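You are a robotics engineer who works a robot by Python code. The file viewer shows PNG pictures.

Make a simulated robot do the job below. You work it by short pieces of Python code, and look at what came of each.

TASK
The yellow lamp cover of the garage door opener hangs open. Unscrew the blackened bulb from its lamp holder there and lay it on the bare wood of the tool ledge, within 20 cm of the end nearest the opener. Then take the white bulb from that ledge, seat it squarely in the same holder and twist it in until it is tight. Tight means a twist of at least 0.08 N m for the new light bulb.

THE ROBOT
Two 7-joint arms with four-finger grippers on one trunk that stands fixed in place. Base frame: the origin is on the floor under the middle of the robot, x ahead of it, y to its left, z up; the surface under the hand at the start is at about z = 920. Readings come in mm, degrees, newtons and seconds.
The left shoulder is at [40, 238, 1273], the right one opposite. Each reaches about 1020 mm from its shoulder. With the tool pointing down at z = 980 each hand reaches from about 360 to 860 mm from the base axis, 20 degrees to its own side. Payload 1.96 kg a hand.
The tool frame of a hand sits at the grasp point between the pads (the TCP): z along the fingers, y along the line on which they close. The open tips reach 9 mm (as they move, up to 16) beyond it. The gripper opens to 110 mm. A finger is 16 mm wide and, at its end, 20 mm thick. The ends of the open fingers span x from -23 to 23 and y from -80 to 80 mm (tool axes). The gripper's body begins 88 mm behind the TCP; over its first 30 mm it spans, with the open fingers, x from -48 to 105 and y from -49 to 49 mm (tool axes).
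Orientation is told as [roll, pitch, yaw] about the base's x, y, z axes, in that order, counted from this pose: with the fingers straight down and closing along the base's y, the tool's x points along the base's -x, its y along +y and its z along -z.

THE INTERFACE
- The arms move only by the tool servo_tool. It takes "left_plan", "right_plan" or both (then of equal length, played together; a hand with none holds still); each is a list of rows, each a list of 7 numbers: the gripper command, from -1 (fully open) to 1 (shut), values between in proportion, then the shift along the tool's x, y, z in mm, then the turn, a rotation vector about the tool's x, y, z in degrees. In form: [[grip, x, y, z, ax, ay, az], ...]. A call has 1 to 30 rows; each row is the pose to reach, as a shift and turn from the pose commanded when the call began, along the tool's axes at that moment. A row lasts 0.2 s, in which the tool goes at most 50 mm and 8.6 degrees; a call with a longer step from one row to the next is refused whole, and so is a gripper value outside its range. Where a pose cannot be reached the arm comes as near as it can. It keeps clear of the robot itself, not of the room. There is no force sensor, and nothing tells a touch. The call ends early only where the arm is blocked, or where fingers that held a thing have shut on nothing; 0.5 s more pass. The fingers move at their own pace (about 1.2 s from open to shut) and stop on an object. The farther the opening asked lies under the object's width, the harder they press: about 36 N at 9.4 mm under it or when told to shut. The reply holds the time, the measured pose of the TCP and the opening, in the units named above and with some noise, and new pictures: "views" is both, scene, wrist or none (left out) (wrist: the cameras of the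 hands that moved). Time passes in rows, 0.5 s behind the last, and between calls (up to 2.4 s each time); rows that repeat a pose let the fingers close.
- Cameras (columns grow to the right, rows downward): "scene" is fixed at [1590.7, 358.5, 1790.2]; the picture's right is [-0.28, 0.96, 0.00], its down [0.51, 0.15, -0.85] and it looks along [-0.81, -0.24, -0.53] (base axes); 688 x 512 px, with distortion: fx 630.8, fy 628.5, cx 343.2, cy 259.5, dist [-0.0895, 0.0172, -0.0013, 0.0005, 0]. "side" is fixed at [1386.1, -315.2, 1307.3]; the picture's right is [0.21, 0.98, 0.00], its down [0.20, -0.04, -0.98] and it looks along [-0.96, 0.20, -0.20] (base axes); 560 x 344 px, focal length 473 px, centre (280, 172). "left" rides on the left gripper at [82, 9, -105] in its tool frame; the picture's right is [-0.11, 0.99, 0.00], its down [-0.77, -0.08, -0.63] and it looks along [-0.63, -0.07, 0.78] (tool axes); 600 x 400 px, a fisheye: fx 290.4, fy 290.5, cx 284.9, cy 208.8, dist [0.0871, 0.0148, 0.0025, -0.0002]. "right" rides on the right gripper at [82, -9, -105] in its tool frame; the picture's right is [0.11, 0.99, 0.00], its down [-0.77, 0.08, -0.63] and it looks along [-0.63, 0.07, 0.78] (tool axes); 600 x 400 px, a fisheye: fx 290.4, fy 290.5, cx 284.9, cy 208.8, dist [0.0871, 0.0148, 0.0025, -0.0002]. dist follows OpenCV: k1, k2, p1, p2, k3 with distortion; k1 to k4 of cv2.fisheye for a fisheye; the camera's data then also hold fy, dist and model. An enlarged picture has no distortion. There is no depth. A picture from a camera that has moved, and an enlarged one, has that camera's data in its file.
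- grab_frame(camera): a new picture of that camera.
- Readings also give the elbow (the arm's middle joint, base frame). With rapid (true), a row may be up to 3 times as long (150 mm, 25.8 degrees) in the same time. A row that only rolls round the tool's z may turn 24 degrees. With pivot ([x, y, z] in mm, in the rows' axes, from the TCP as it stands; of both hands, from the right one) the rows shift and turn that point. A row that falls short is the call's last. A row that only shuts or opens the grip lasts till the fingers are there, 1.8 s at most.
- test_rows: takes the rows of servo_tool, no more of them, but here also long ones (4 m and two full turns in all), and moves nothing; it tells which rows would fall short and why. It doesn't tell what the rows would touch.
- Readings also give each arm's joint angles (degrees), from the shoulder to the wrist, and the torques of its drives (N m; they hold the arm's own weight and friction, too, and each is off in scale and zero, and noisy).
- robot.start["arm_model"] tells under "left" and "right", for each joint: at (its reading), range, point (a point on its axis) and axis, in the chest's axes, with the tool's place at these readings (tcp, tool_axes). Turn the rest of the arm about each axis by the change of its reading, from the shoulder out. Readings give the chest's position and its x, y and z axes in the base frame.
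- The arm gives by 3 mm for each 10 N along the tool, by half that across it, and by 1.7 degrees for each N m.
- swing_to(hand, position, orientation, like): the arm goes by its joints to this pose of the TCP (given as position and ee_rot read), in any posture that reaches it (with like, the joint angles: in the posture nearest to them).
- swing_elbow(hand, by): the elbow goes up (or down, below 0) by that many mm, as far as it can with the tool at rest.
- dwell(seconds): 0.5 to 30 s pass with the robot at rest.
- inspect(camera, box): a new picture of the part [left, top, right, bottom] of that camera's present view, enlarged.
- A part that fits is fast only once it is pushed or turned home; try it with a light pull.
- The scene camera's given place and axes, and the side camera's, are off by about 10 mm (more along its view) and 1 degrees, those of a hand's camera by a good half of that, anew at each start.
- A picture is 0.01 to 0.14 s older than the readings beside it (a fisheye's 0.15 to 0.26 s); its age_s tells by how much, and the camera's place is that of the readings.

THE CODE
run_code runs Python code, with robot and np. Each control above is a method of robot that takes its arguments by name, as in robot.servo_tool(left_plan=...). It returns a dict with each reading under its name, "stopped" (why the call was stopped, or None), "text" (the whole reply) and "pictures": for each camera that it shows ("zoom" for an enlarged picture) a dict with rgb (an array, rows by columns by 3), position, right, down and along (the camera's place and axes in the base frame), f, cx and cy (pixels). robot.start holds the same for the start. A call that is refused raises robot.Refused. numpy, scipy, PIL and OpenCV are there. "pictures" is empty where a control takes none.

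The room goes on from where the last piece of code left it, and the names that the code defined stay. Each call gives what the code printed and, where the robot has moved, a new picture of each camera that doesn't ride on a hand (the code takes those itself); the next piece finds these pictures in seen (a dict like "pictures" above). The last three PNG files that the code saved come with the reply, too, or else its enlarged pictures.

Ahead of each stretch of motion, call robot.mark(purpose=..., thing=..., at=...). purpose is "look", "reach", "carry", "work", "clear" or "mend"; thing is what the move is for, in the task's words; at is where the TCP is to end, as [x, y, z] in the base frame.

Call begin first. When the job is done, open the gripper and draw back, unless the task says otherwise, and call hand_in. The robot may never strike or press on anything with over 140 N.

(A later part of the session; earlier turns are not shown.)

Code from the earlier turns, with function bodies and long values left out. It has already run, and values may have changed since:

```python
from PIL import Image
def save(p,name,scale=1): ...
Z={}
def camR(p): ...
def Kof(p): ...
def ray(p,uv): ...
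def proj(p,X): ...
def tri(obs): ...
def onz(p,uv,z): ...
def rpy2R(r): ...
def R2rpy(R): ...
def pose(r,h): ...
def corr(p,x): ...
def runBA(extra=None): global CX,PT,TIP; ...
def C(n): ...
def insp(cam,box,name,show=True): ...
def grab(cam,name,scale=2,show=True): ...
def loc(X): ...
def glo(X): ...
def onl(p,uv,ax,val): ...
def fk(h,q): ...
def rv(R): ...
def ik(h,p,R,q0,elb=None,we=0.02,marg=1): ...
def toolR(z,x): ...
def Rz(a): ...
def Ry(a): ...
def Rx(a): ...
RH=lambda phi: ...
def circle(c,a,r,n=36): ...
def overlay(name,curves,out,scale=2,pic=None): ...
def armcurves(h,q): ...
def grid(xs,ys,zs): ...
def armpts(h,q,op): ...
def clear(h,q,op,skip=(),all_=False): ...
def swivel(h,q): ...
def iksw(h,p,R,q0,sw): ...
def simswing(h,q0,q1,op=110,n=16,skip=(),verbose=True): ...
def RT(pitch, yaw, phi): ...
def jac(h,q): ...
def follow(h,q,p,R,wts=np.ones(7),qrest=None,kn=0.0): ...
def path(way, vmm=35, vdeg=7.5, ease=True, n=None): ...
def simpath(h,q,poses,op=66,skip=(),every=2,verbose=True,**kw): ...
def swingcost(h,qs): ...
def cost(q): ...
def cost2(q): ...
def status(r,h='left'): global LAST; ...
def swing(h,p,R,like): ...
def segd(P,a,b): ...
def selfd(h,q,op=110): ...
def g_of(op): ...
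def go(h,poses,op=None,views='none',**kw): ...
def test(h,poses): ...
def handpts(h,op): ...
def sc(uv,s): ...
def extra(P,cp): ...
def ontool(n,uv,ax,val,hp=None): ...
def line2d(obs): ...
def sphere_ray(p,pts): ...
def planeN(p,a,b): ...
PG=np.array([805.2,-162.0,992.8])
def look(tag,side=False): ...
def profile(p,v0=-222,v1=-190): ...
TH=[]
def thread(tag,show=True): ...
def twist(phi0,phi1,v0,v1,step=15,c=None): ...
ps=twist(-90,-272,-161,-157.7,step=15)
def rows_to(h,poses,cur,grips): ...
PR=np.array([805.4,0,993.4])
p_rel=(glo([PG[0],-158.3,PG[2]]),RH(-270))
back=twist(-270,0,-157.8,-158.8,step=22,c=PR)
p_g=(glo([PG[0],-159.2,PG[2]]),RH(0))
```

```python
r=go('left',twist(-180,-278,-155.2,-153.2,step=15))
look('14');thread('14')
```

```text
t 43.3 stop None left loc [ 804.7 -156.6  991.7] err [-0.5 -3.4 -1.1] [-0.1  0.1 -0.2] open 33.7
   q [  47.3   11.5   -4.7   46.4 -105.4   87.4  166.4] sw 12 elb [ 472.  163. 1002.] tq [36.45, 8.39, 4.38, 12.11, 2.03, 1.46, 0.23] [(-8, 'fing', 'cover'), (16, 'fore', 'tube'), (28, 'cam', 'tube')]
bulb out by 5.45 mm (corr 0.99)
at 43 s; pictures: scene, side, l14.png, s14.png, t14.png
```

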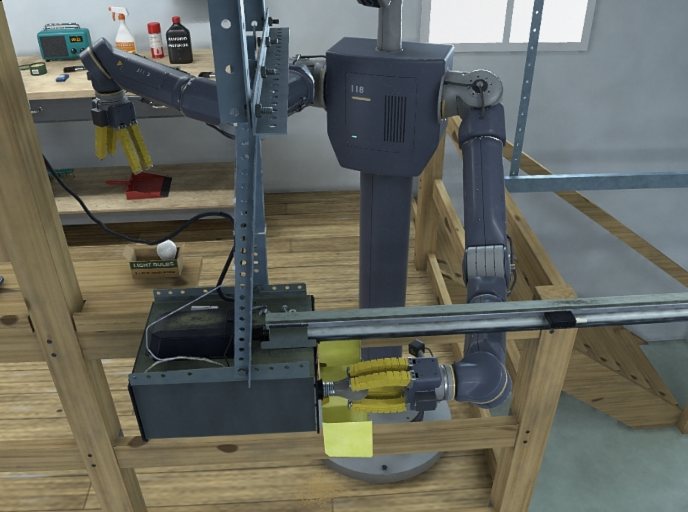

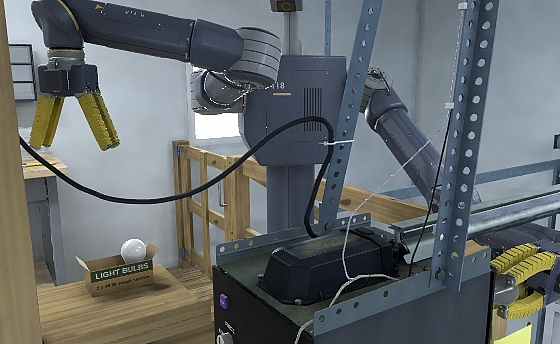

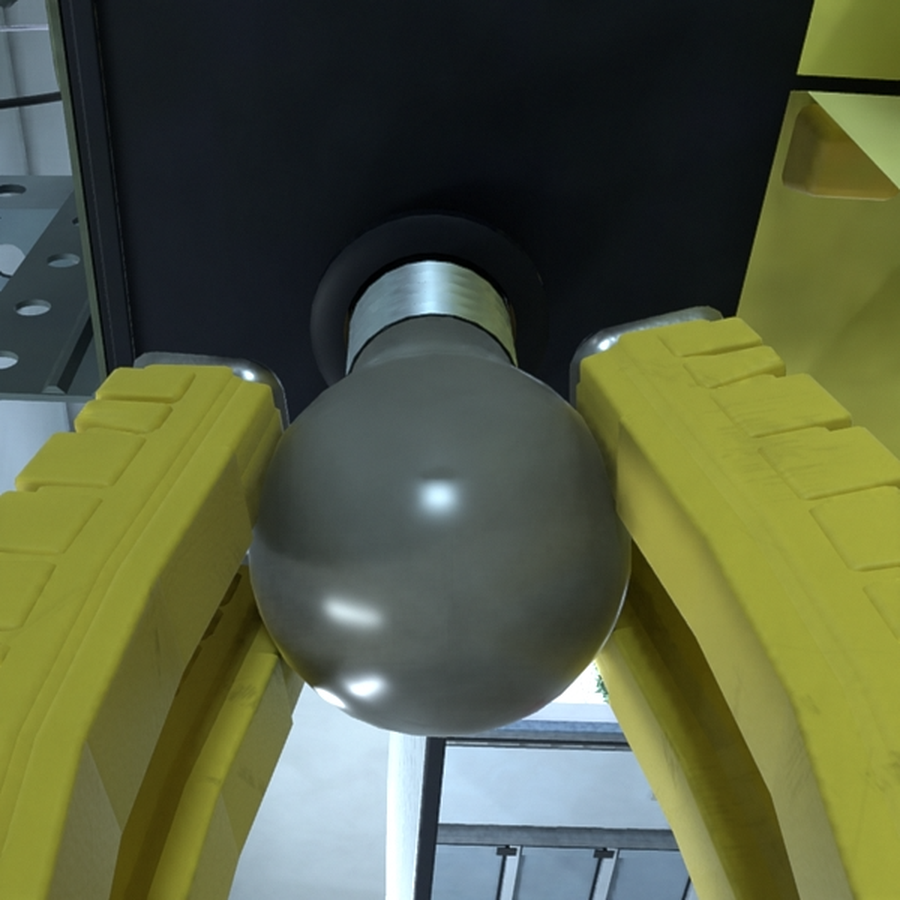

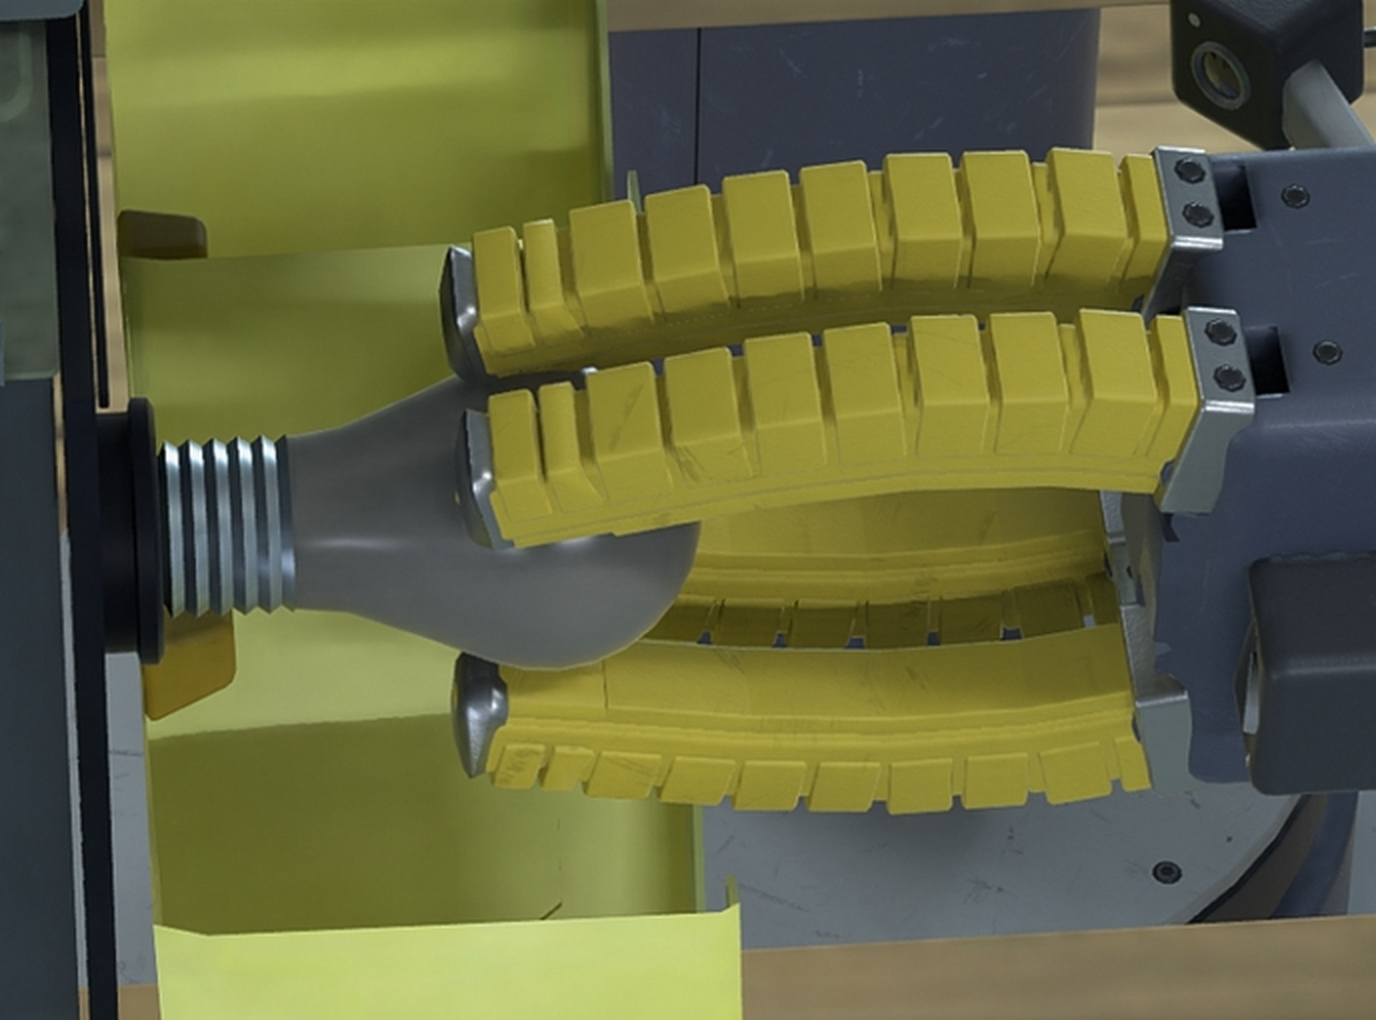

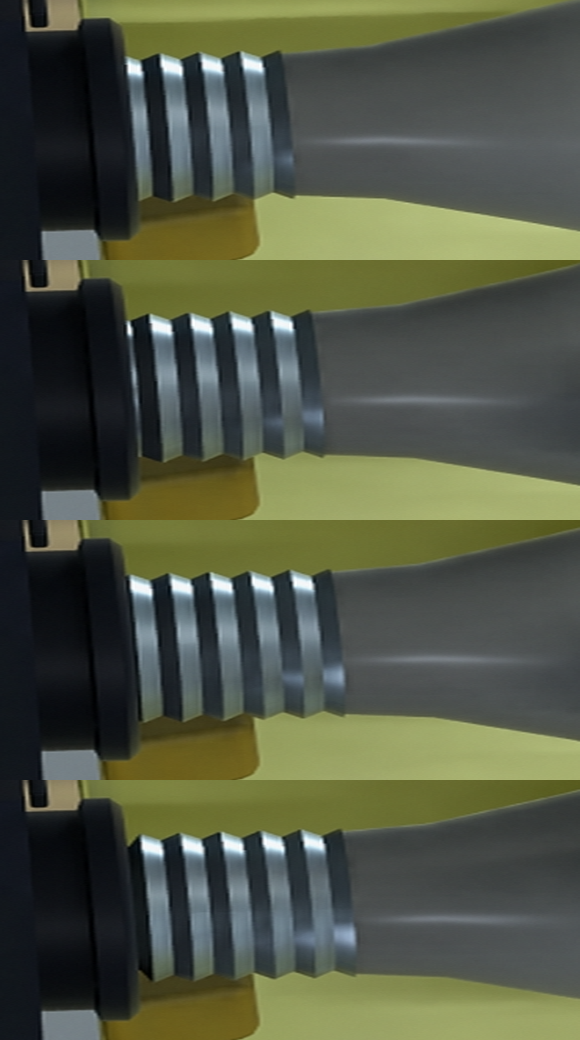

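```python
p_rel0=(glo([PG[0],-155.8,PG[2]]),RH(-270));p_rel=(glo([PG[0],-156.5,PG[2]]),RH(-262))
back=twist(-262,0,-156,-156.2,step=22,c=PR)
p_g=(glo([PG[0],-156.5,PG[2]]),RH(0))
r=go('left',[p_rel0,p_rel,p_rel]+back+[p_g,p_g],op=[30,30,41]+[41]*len(back)+[41,30])
thread('15',False)
r=go('left',twist(0,-90,-156.3,-153,step=15))
look('16');thread('16')
```

```text
t 48.0 stop None left loc [ 805.2 -157.9  993.5] err [ 0.  -1.4  0.7] [0.  0.1 0.2] open 35.6
   q [  47.9   14.6  -13.4   46.3  -94.8   82.4 -111.1] sw 21 elb [ 481.  183. 1007.] tq [34.68, 5.75, 5.23, 10.87, 1.37, 0.09, 0.14] [(14, 'fore', 'tube'), (24, 'fing', 'cover'), (30, 'body', 'tube')]
bulb out by 5.30 mm (corr 1.00)
t 49.8 stop None left loc [ 805.6 -156.2  991.8] err [ 0.4 -3.2 -1. ] [-0.1  0.1 -0.1] open 34.0
   q [ 47.4  13.7 -10.4  46.6 -98.3  83.8 -20.8] sw 18 elb [ 474.  174. 1003.] tq [33.41, 6.02, 4.45, 11.03, 1.62, 1.64, 0.07] [(-6, 'fing', 'cover'), (16, 'fore', 'tube'), (33, 'wrist', 'tube')]
bulb out by 6.20 mm (corr 0.99)
at 50 s; pictures: scene, side, l16.png, s16.png, t16.png
```

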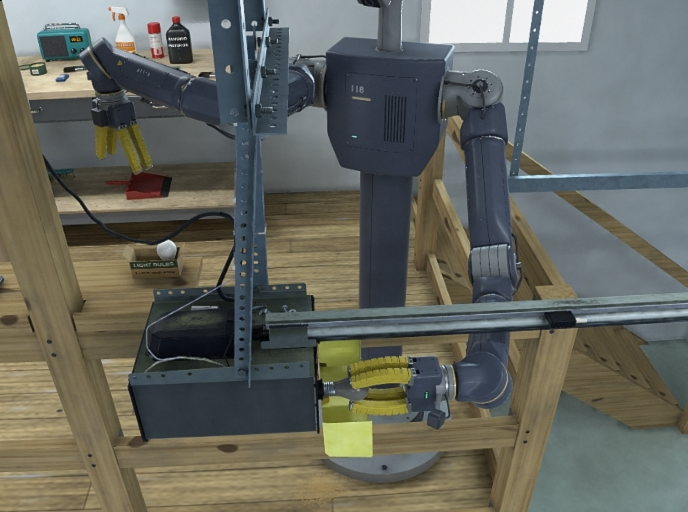

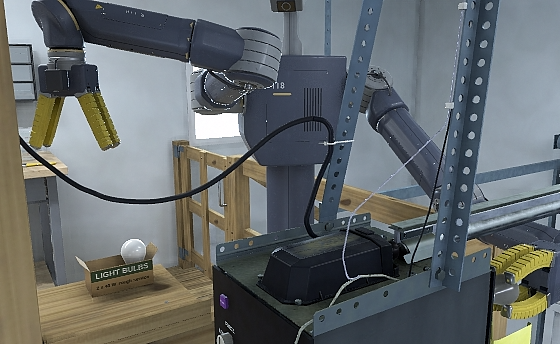

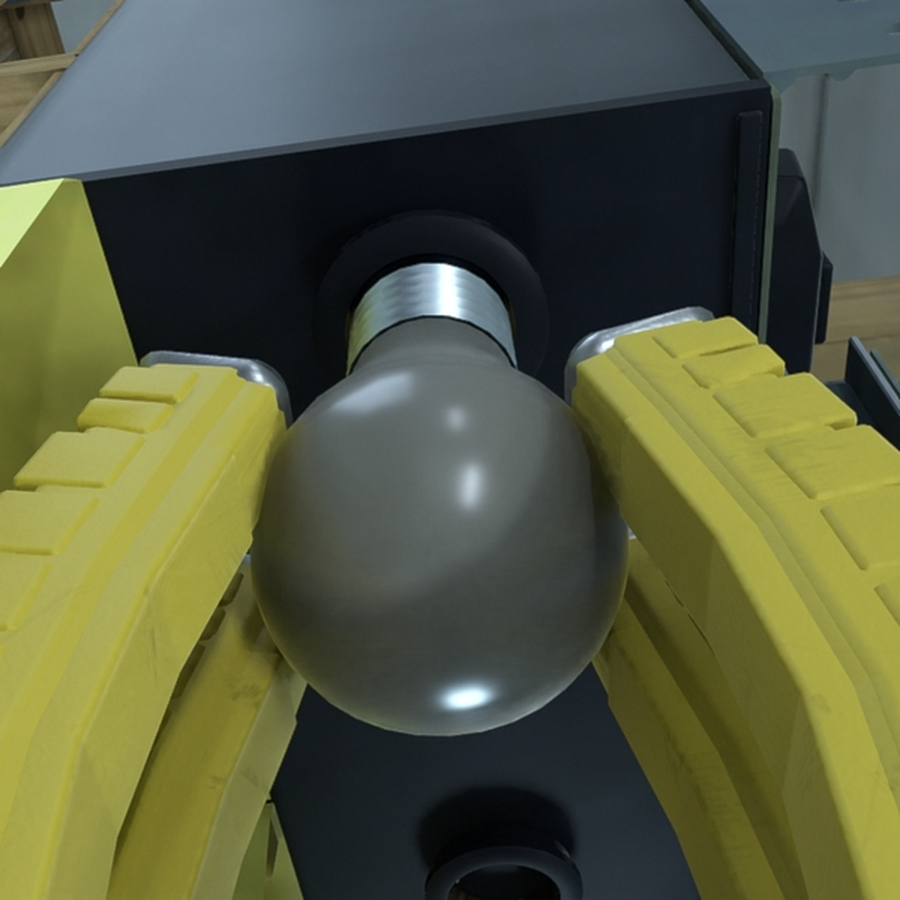

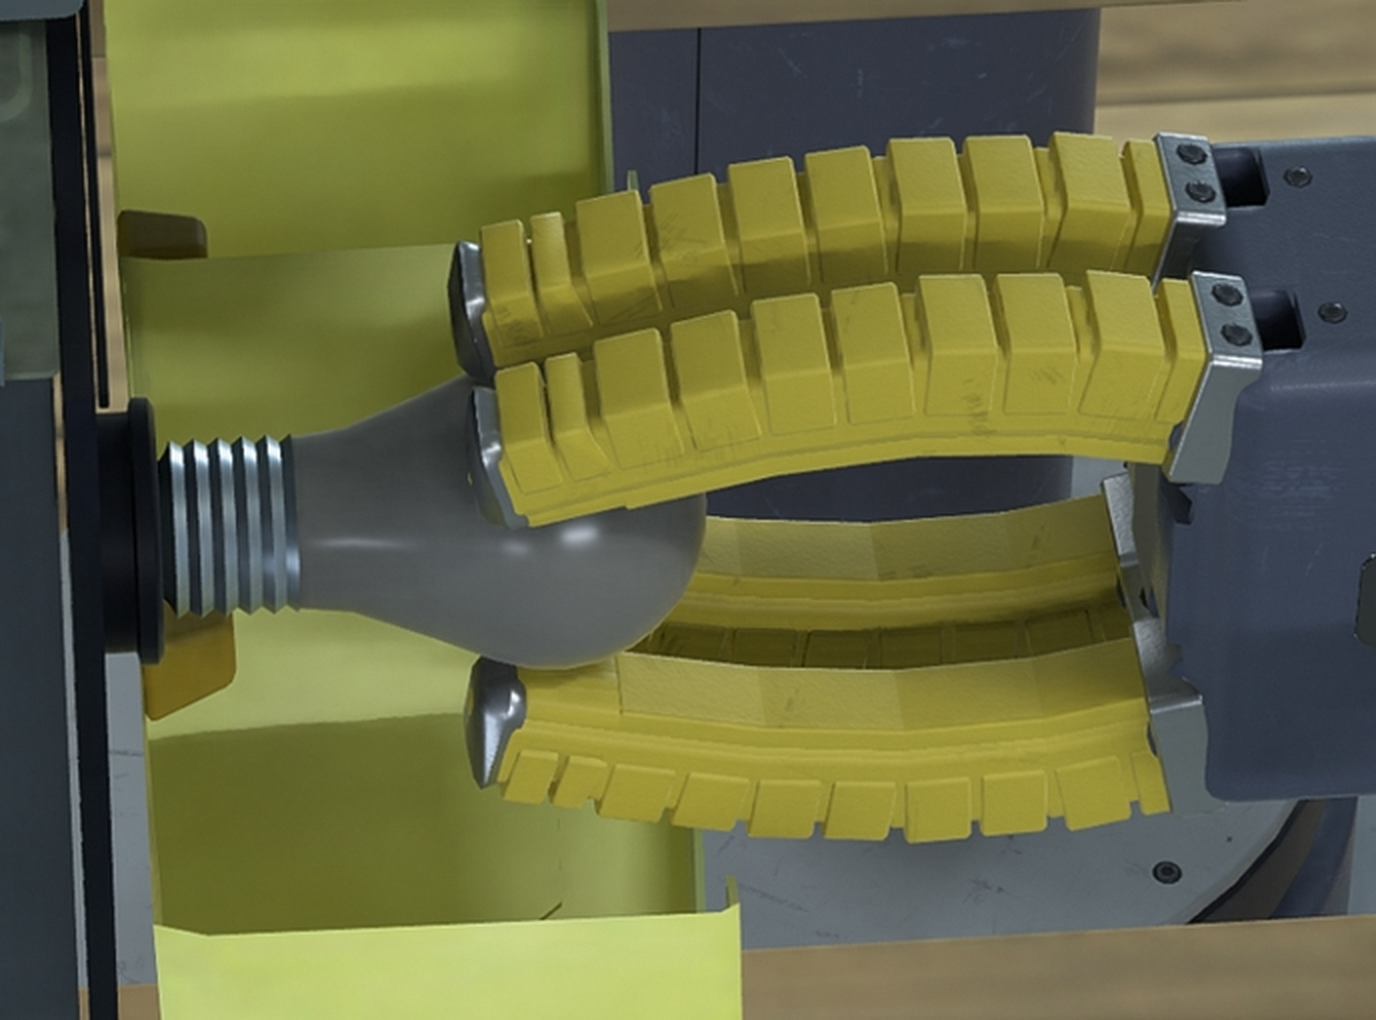

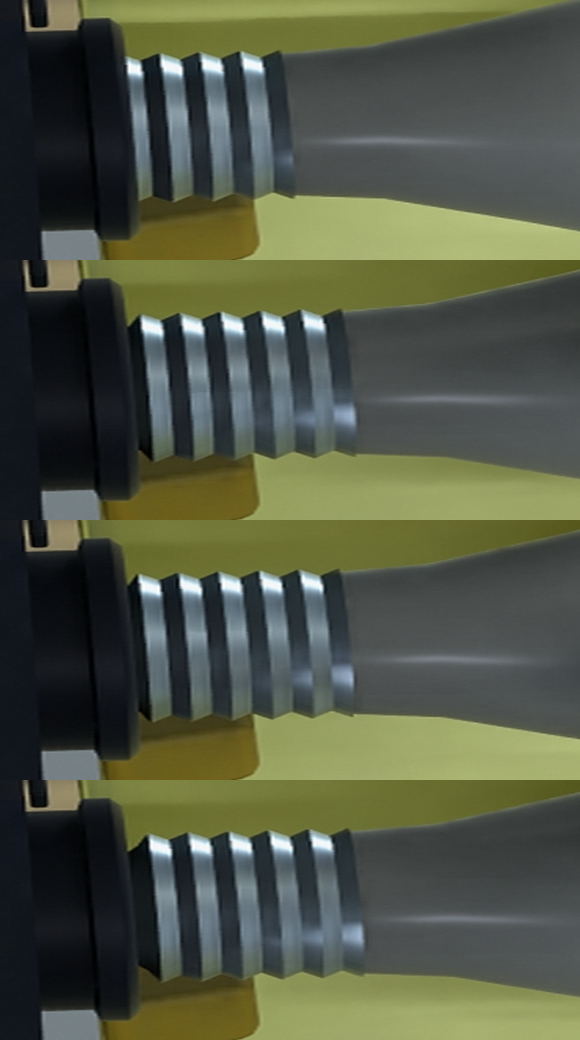

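```python
r=go('left',twist(-90,-200,-153,-151.8,step=15))
look('17');thread('17')
```

```text
t 51.9 stop None left loc [ 804.9 -154.5  991.2] err [-0.3 -2.7 -1.6] [ 0.1  0.2 -0.3] open 34.0
   q [  47.4   13.1   -8.6   46.6 -100.8   85.3   89.1] sw 16 elb [ 474.  173. 1003.] tq [35.5, 7.73, 5.25, 11.99, 1.76, 1.06, 0.18] [(8, 'fing', 'cover'), (15, 'fore', 'tube'), (27, 'fing', 'tube')]
bulb out by 7.30 mm (corr 1.00)
at 52 s; pictures: scene, side, l17.png, s17.png, t17.png
```

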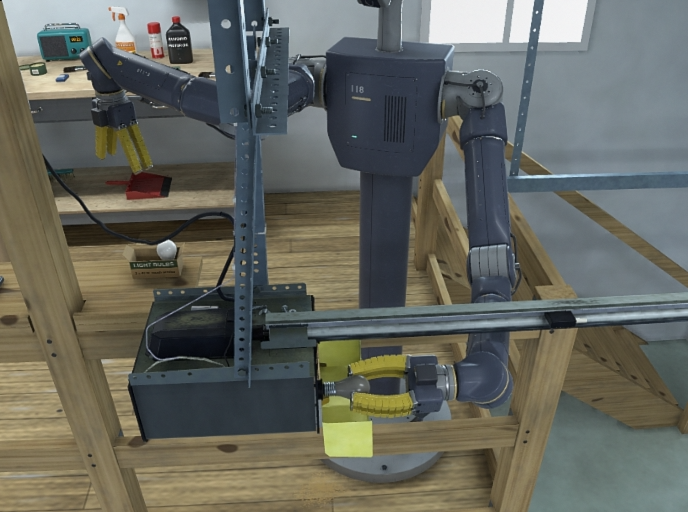

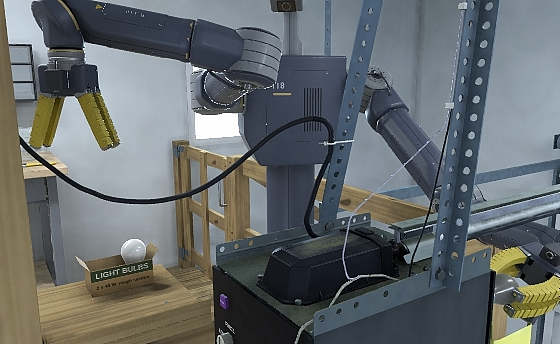

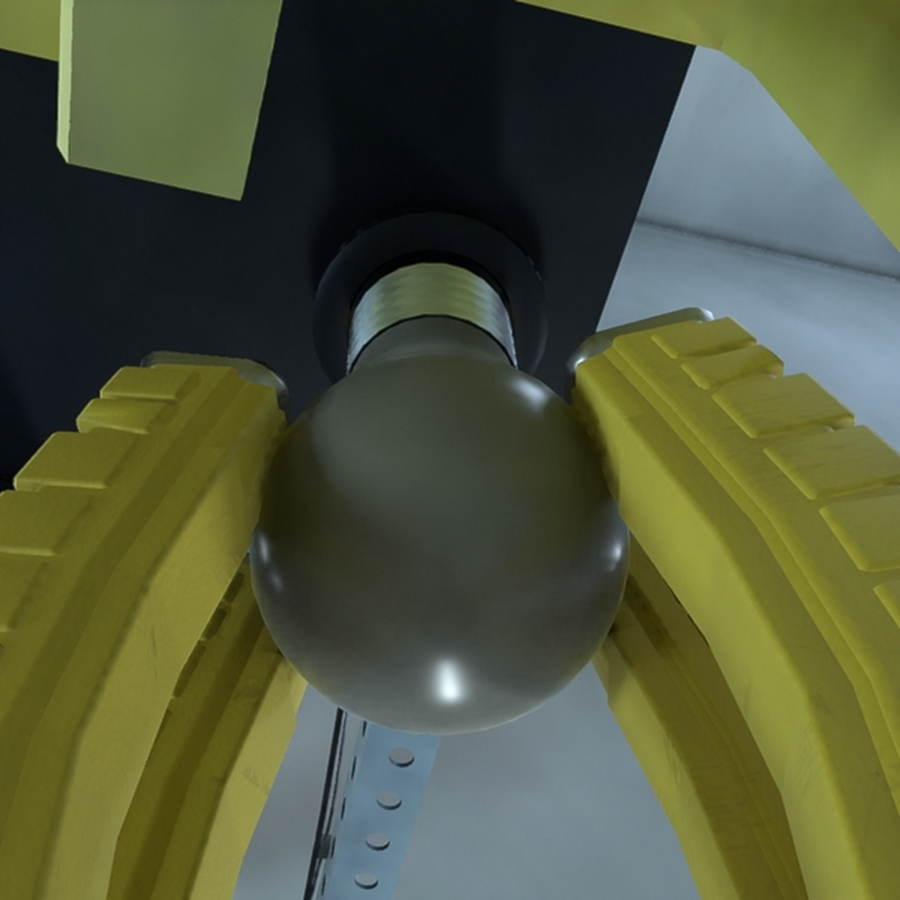

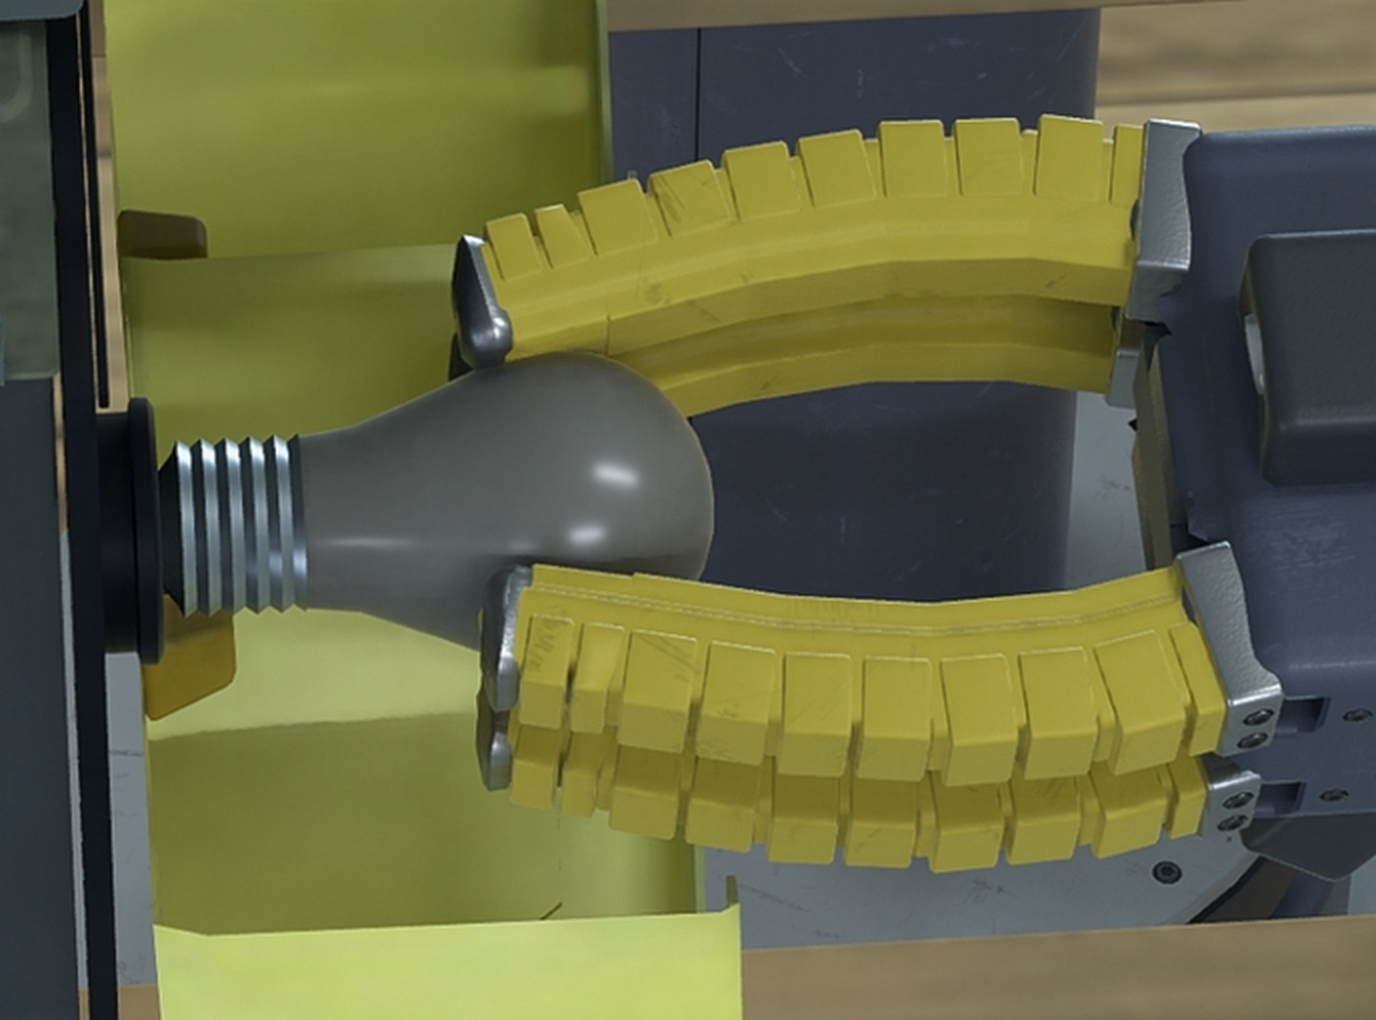

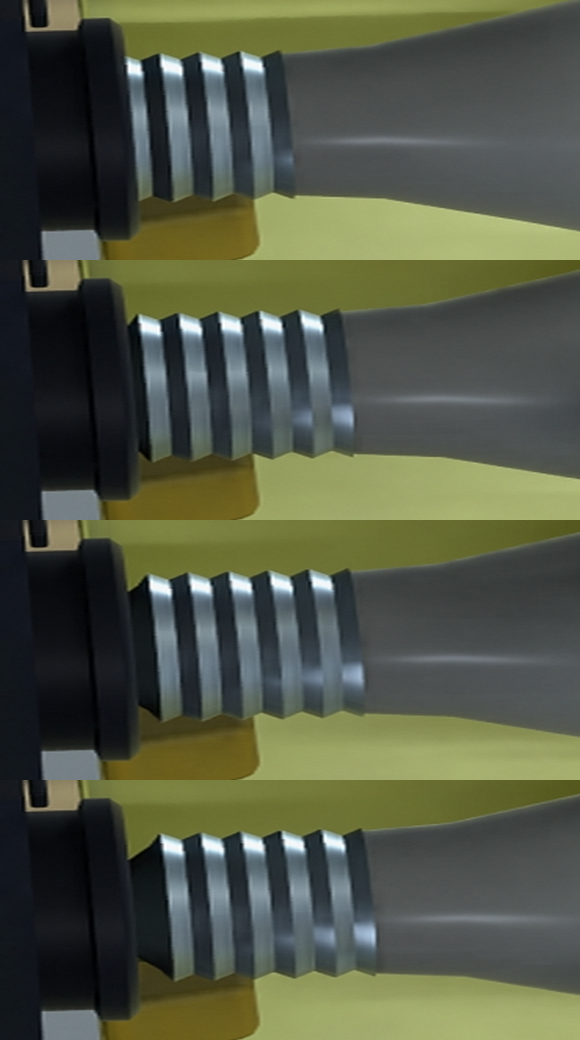

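```python
r=go('left',twist(-200,-275,-151.8,-150.6,step=15))
look('18');thread('18')
```

```text
t 53.5 stop None left loc [ 803.9 -153.   993.3] err [-1.3 -2.4  0.5] [-0.2 -0.1 -0.2] open 33.7
   q [  46.9   11.4   -3.7   47.1 -106.7   87.9  163.9] sw 11 elb [473. 166. 999.] tq [34.88, 7.72, 5.03, 12.48, 1.78, 1.0, 0.03] [(-5, 'fing', 'cover'), (16, 'fore', 'tube'), (32, 'wrist', 'tube')]
bulb out by 7.95 mm (corr 0.97)
at 53 s; pictures: scene, side, l18.png, s18.png, t18.png
```

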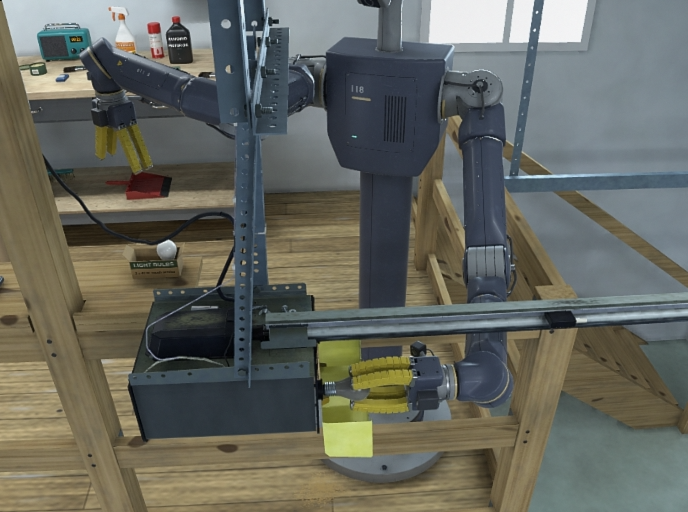

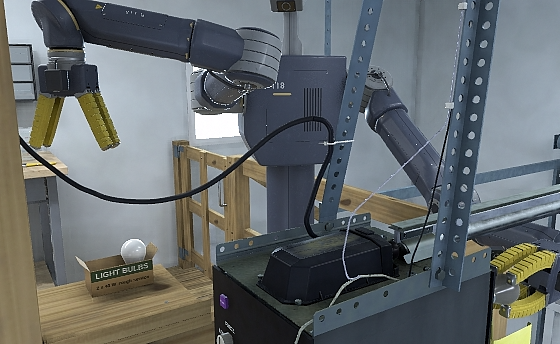

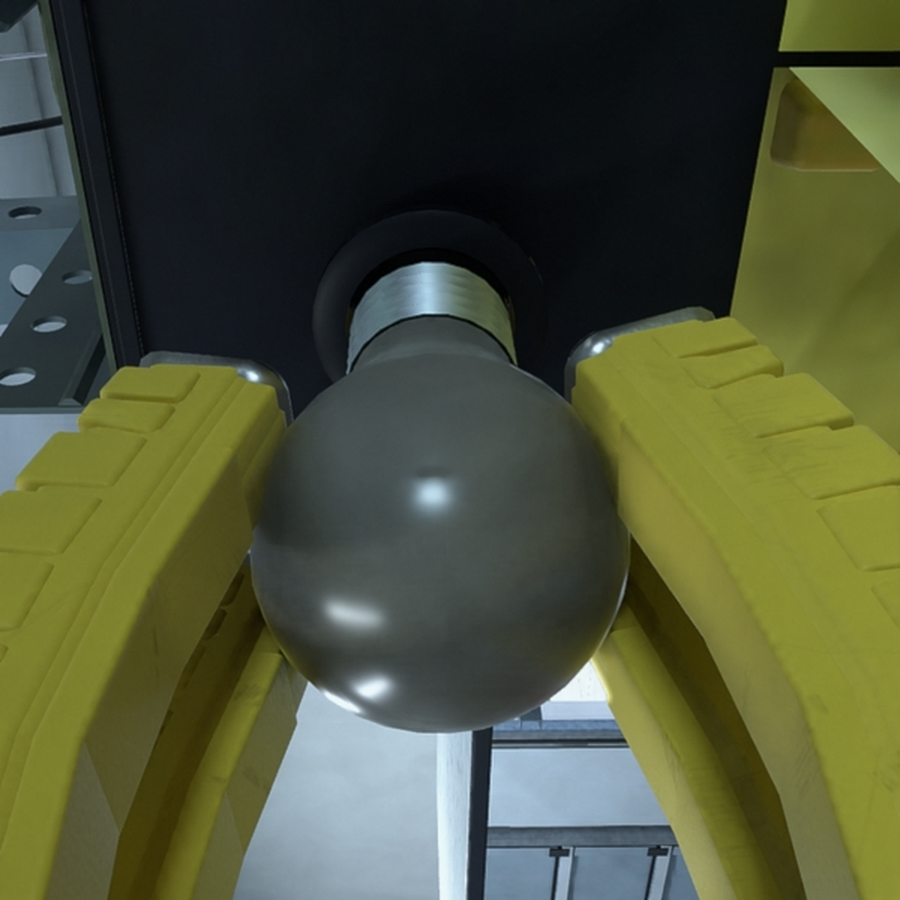

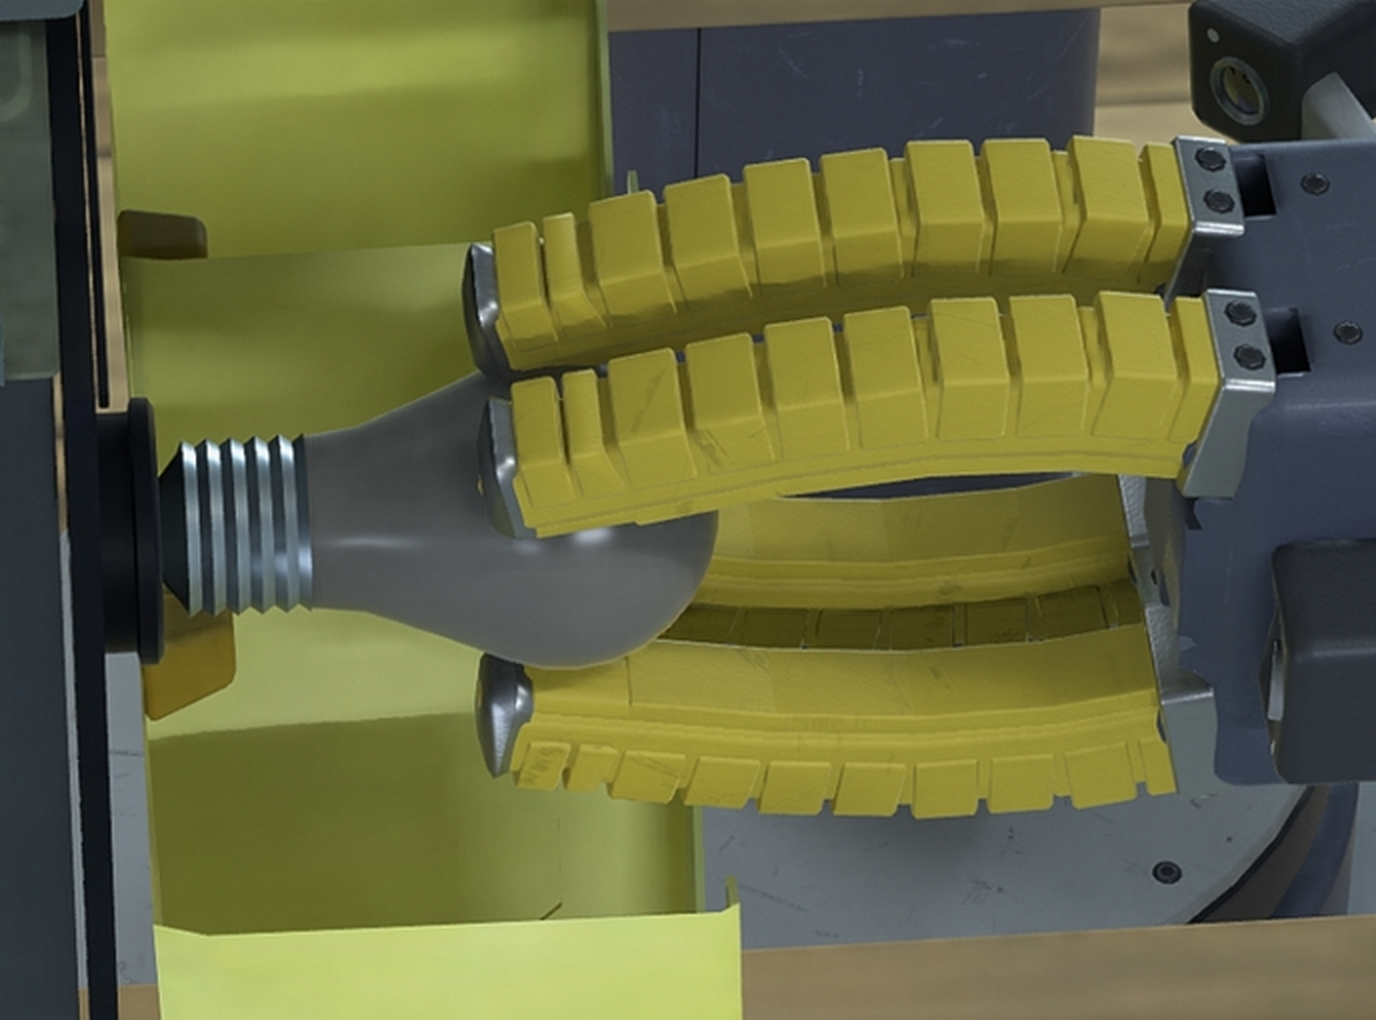

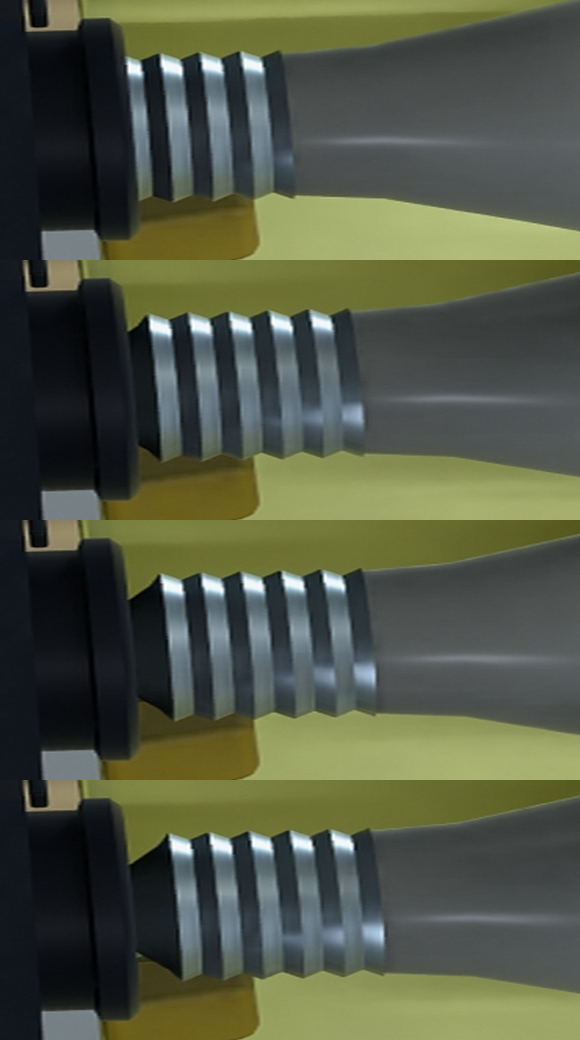

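```python
def thread(tag,show=True,lo=-2,hi=22):
    p=insp('scene',[305,365,375,415],'t'+tag,False);TH.append(p)
    ims=[np.asarray(a['rgb'])[120:380,110:400] for a in ([Z['z_holder2']]+TH[-3:])]
    if show: Image.fromarray(np.vstack(ims).astype(np.uint8)).resize((290*2,260*len(ims)),Image.LANCZOS).save('t'+tag+'.png')
    vs,a=profile(Z['z_holder2'],v1=-170);_,b=profile(p,v1=-170);m=(vs>-214)&(vs<-198);i=np.where(m)[0]
    ks=np.arange(int(lo*20),int(hi*20))
    cc=[np.corrcoef(a[i],b[np.clip(i+k,0,len(b)-1)])[0,1] for k in ks]
    k=int(np.argmax(cc));print('bulb out by %.2f mm (corr %.2f)'%(ks[k]*.05,cc[k]));return ks[k]*.05
thread('18b',False)
```

```text
bulb out by 8.05 mm (corr 0.99)
at 53 s; pictures: 125_zoom.png
```

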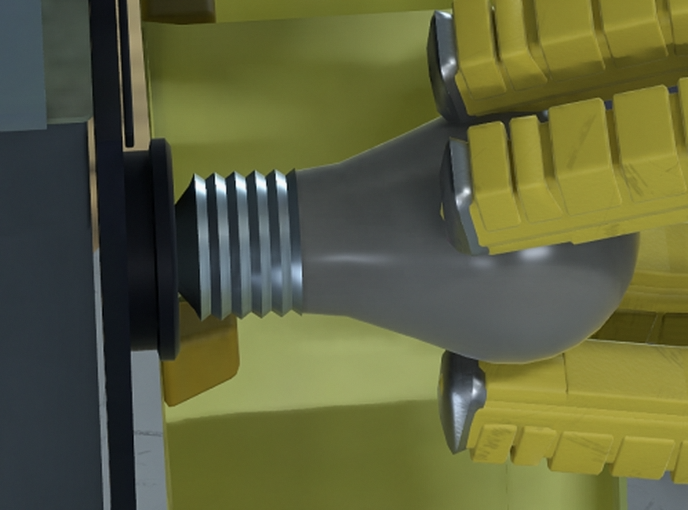

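```python
p_rel0=(glo([PG[0],-153.2,PG[2]]),RH(-268));p_rel=(glo([PG[0],-154,PG[2]]),RH(-263))
r=go('left',[p_rel0,p_rel,p_rel],op=[30,30,40])
o=thread('19',False)
if abs(o-7.92)<.2:
    back=twist(-263,0,-153.6,-153.8,step=22,c=PR)
    p_g=(glo([PG[0],-154,PG[2]]),RH(0))
    r=go('left',back+[p_g,p_g],op=[40]*len(back)+[40,30])
    thread('20',False)
    r=go('left',twist(0,-125,-153.8,-150,step=15))
look('21');thread('21')
```

```text
t 54.7 stop None left loc [ 805.5 -154.7  992.9] err [ 0.3 -0.7  0.1] [-0.1  0.2  0. ] open 41.4
   q [  47.5   11.7   -4.8   46.1 -105.3   87.7  151. ] sw 12 elb [ 474.  164. 1003.] tq [32.76, 4.08, 2.75, 11.1, 1.12, 0.72, 0.25] [(-6, 'fing', 'cover'), (15, 'fore', 'tube'), (31, 'body', 'tube')]
bulb out by 7.90 mm (corr 0.99)
t 58.4 stop None left loc [ 804.4 -154.3  991.5] err [-0.8 -0.3 -1.3] [-0.   0.1  0.2] open 35.2
   q [  47.7   14.8  -13.4   46.7  -94.7   82.4 -111. ] sw 21 elb [ 474.  184. 1008.] tq [34.47, 3.92, 4.99, 11.75, 1.32, 0.32, 0.19] [(14, 'fore', 'tube'), (24, 'fing', 'cover'), (29, 'body', 'tube')]
bulb out by 7.90 mm (corr 1.00)
t 60.8 stop None left loc [ 806.6 -150.4  993.2] err [ 1.4 -0.4  0.4] [-0.1  0.  -0.1] open 34.8
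   q [ 47.4  14.2 -10.6  46.8 -97.9  84.1  14. ] sw 19 elb [ 475.  181. 1005.] tq [33.82, 5.06, 3.47, 10.71, 1.25, 0.72, 0.12] [(-5, 'fing', 'cover'), (14, 'fore', 'tube'), (33, 'wrist', 'tube')]
bulb out by 8.35 mm (corr 0.92)
at 61 s; pictures: scene, side, l21.png, s21.png, t21.png
```

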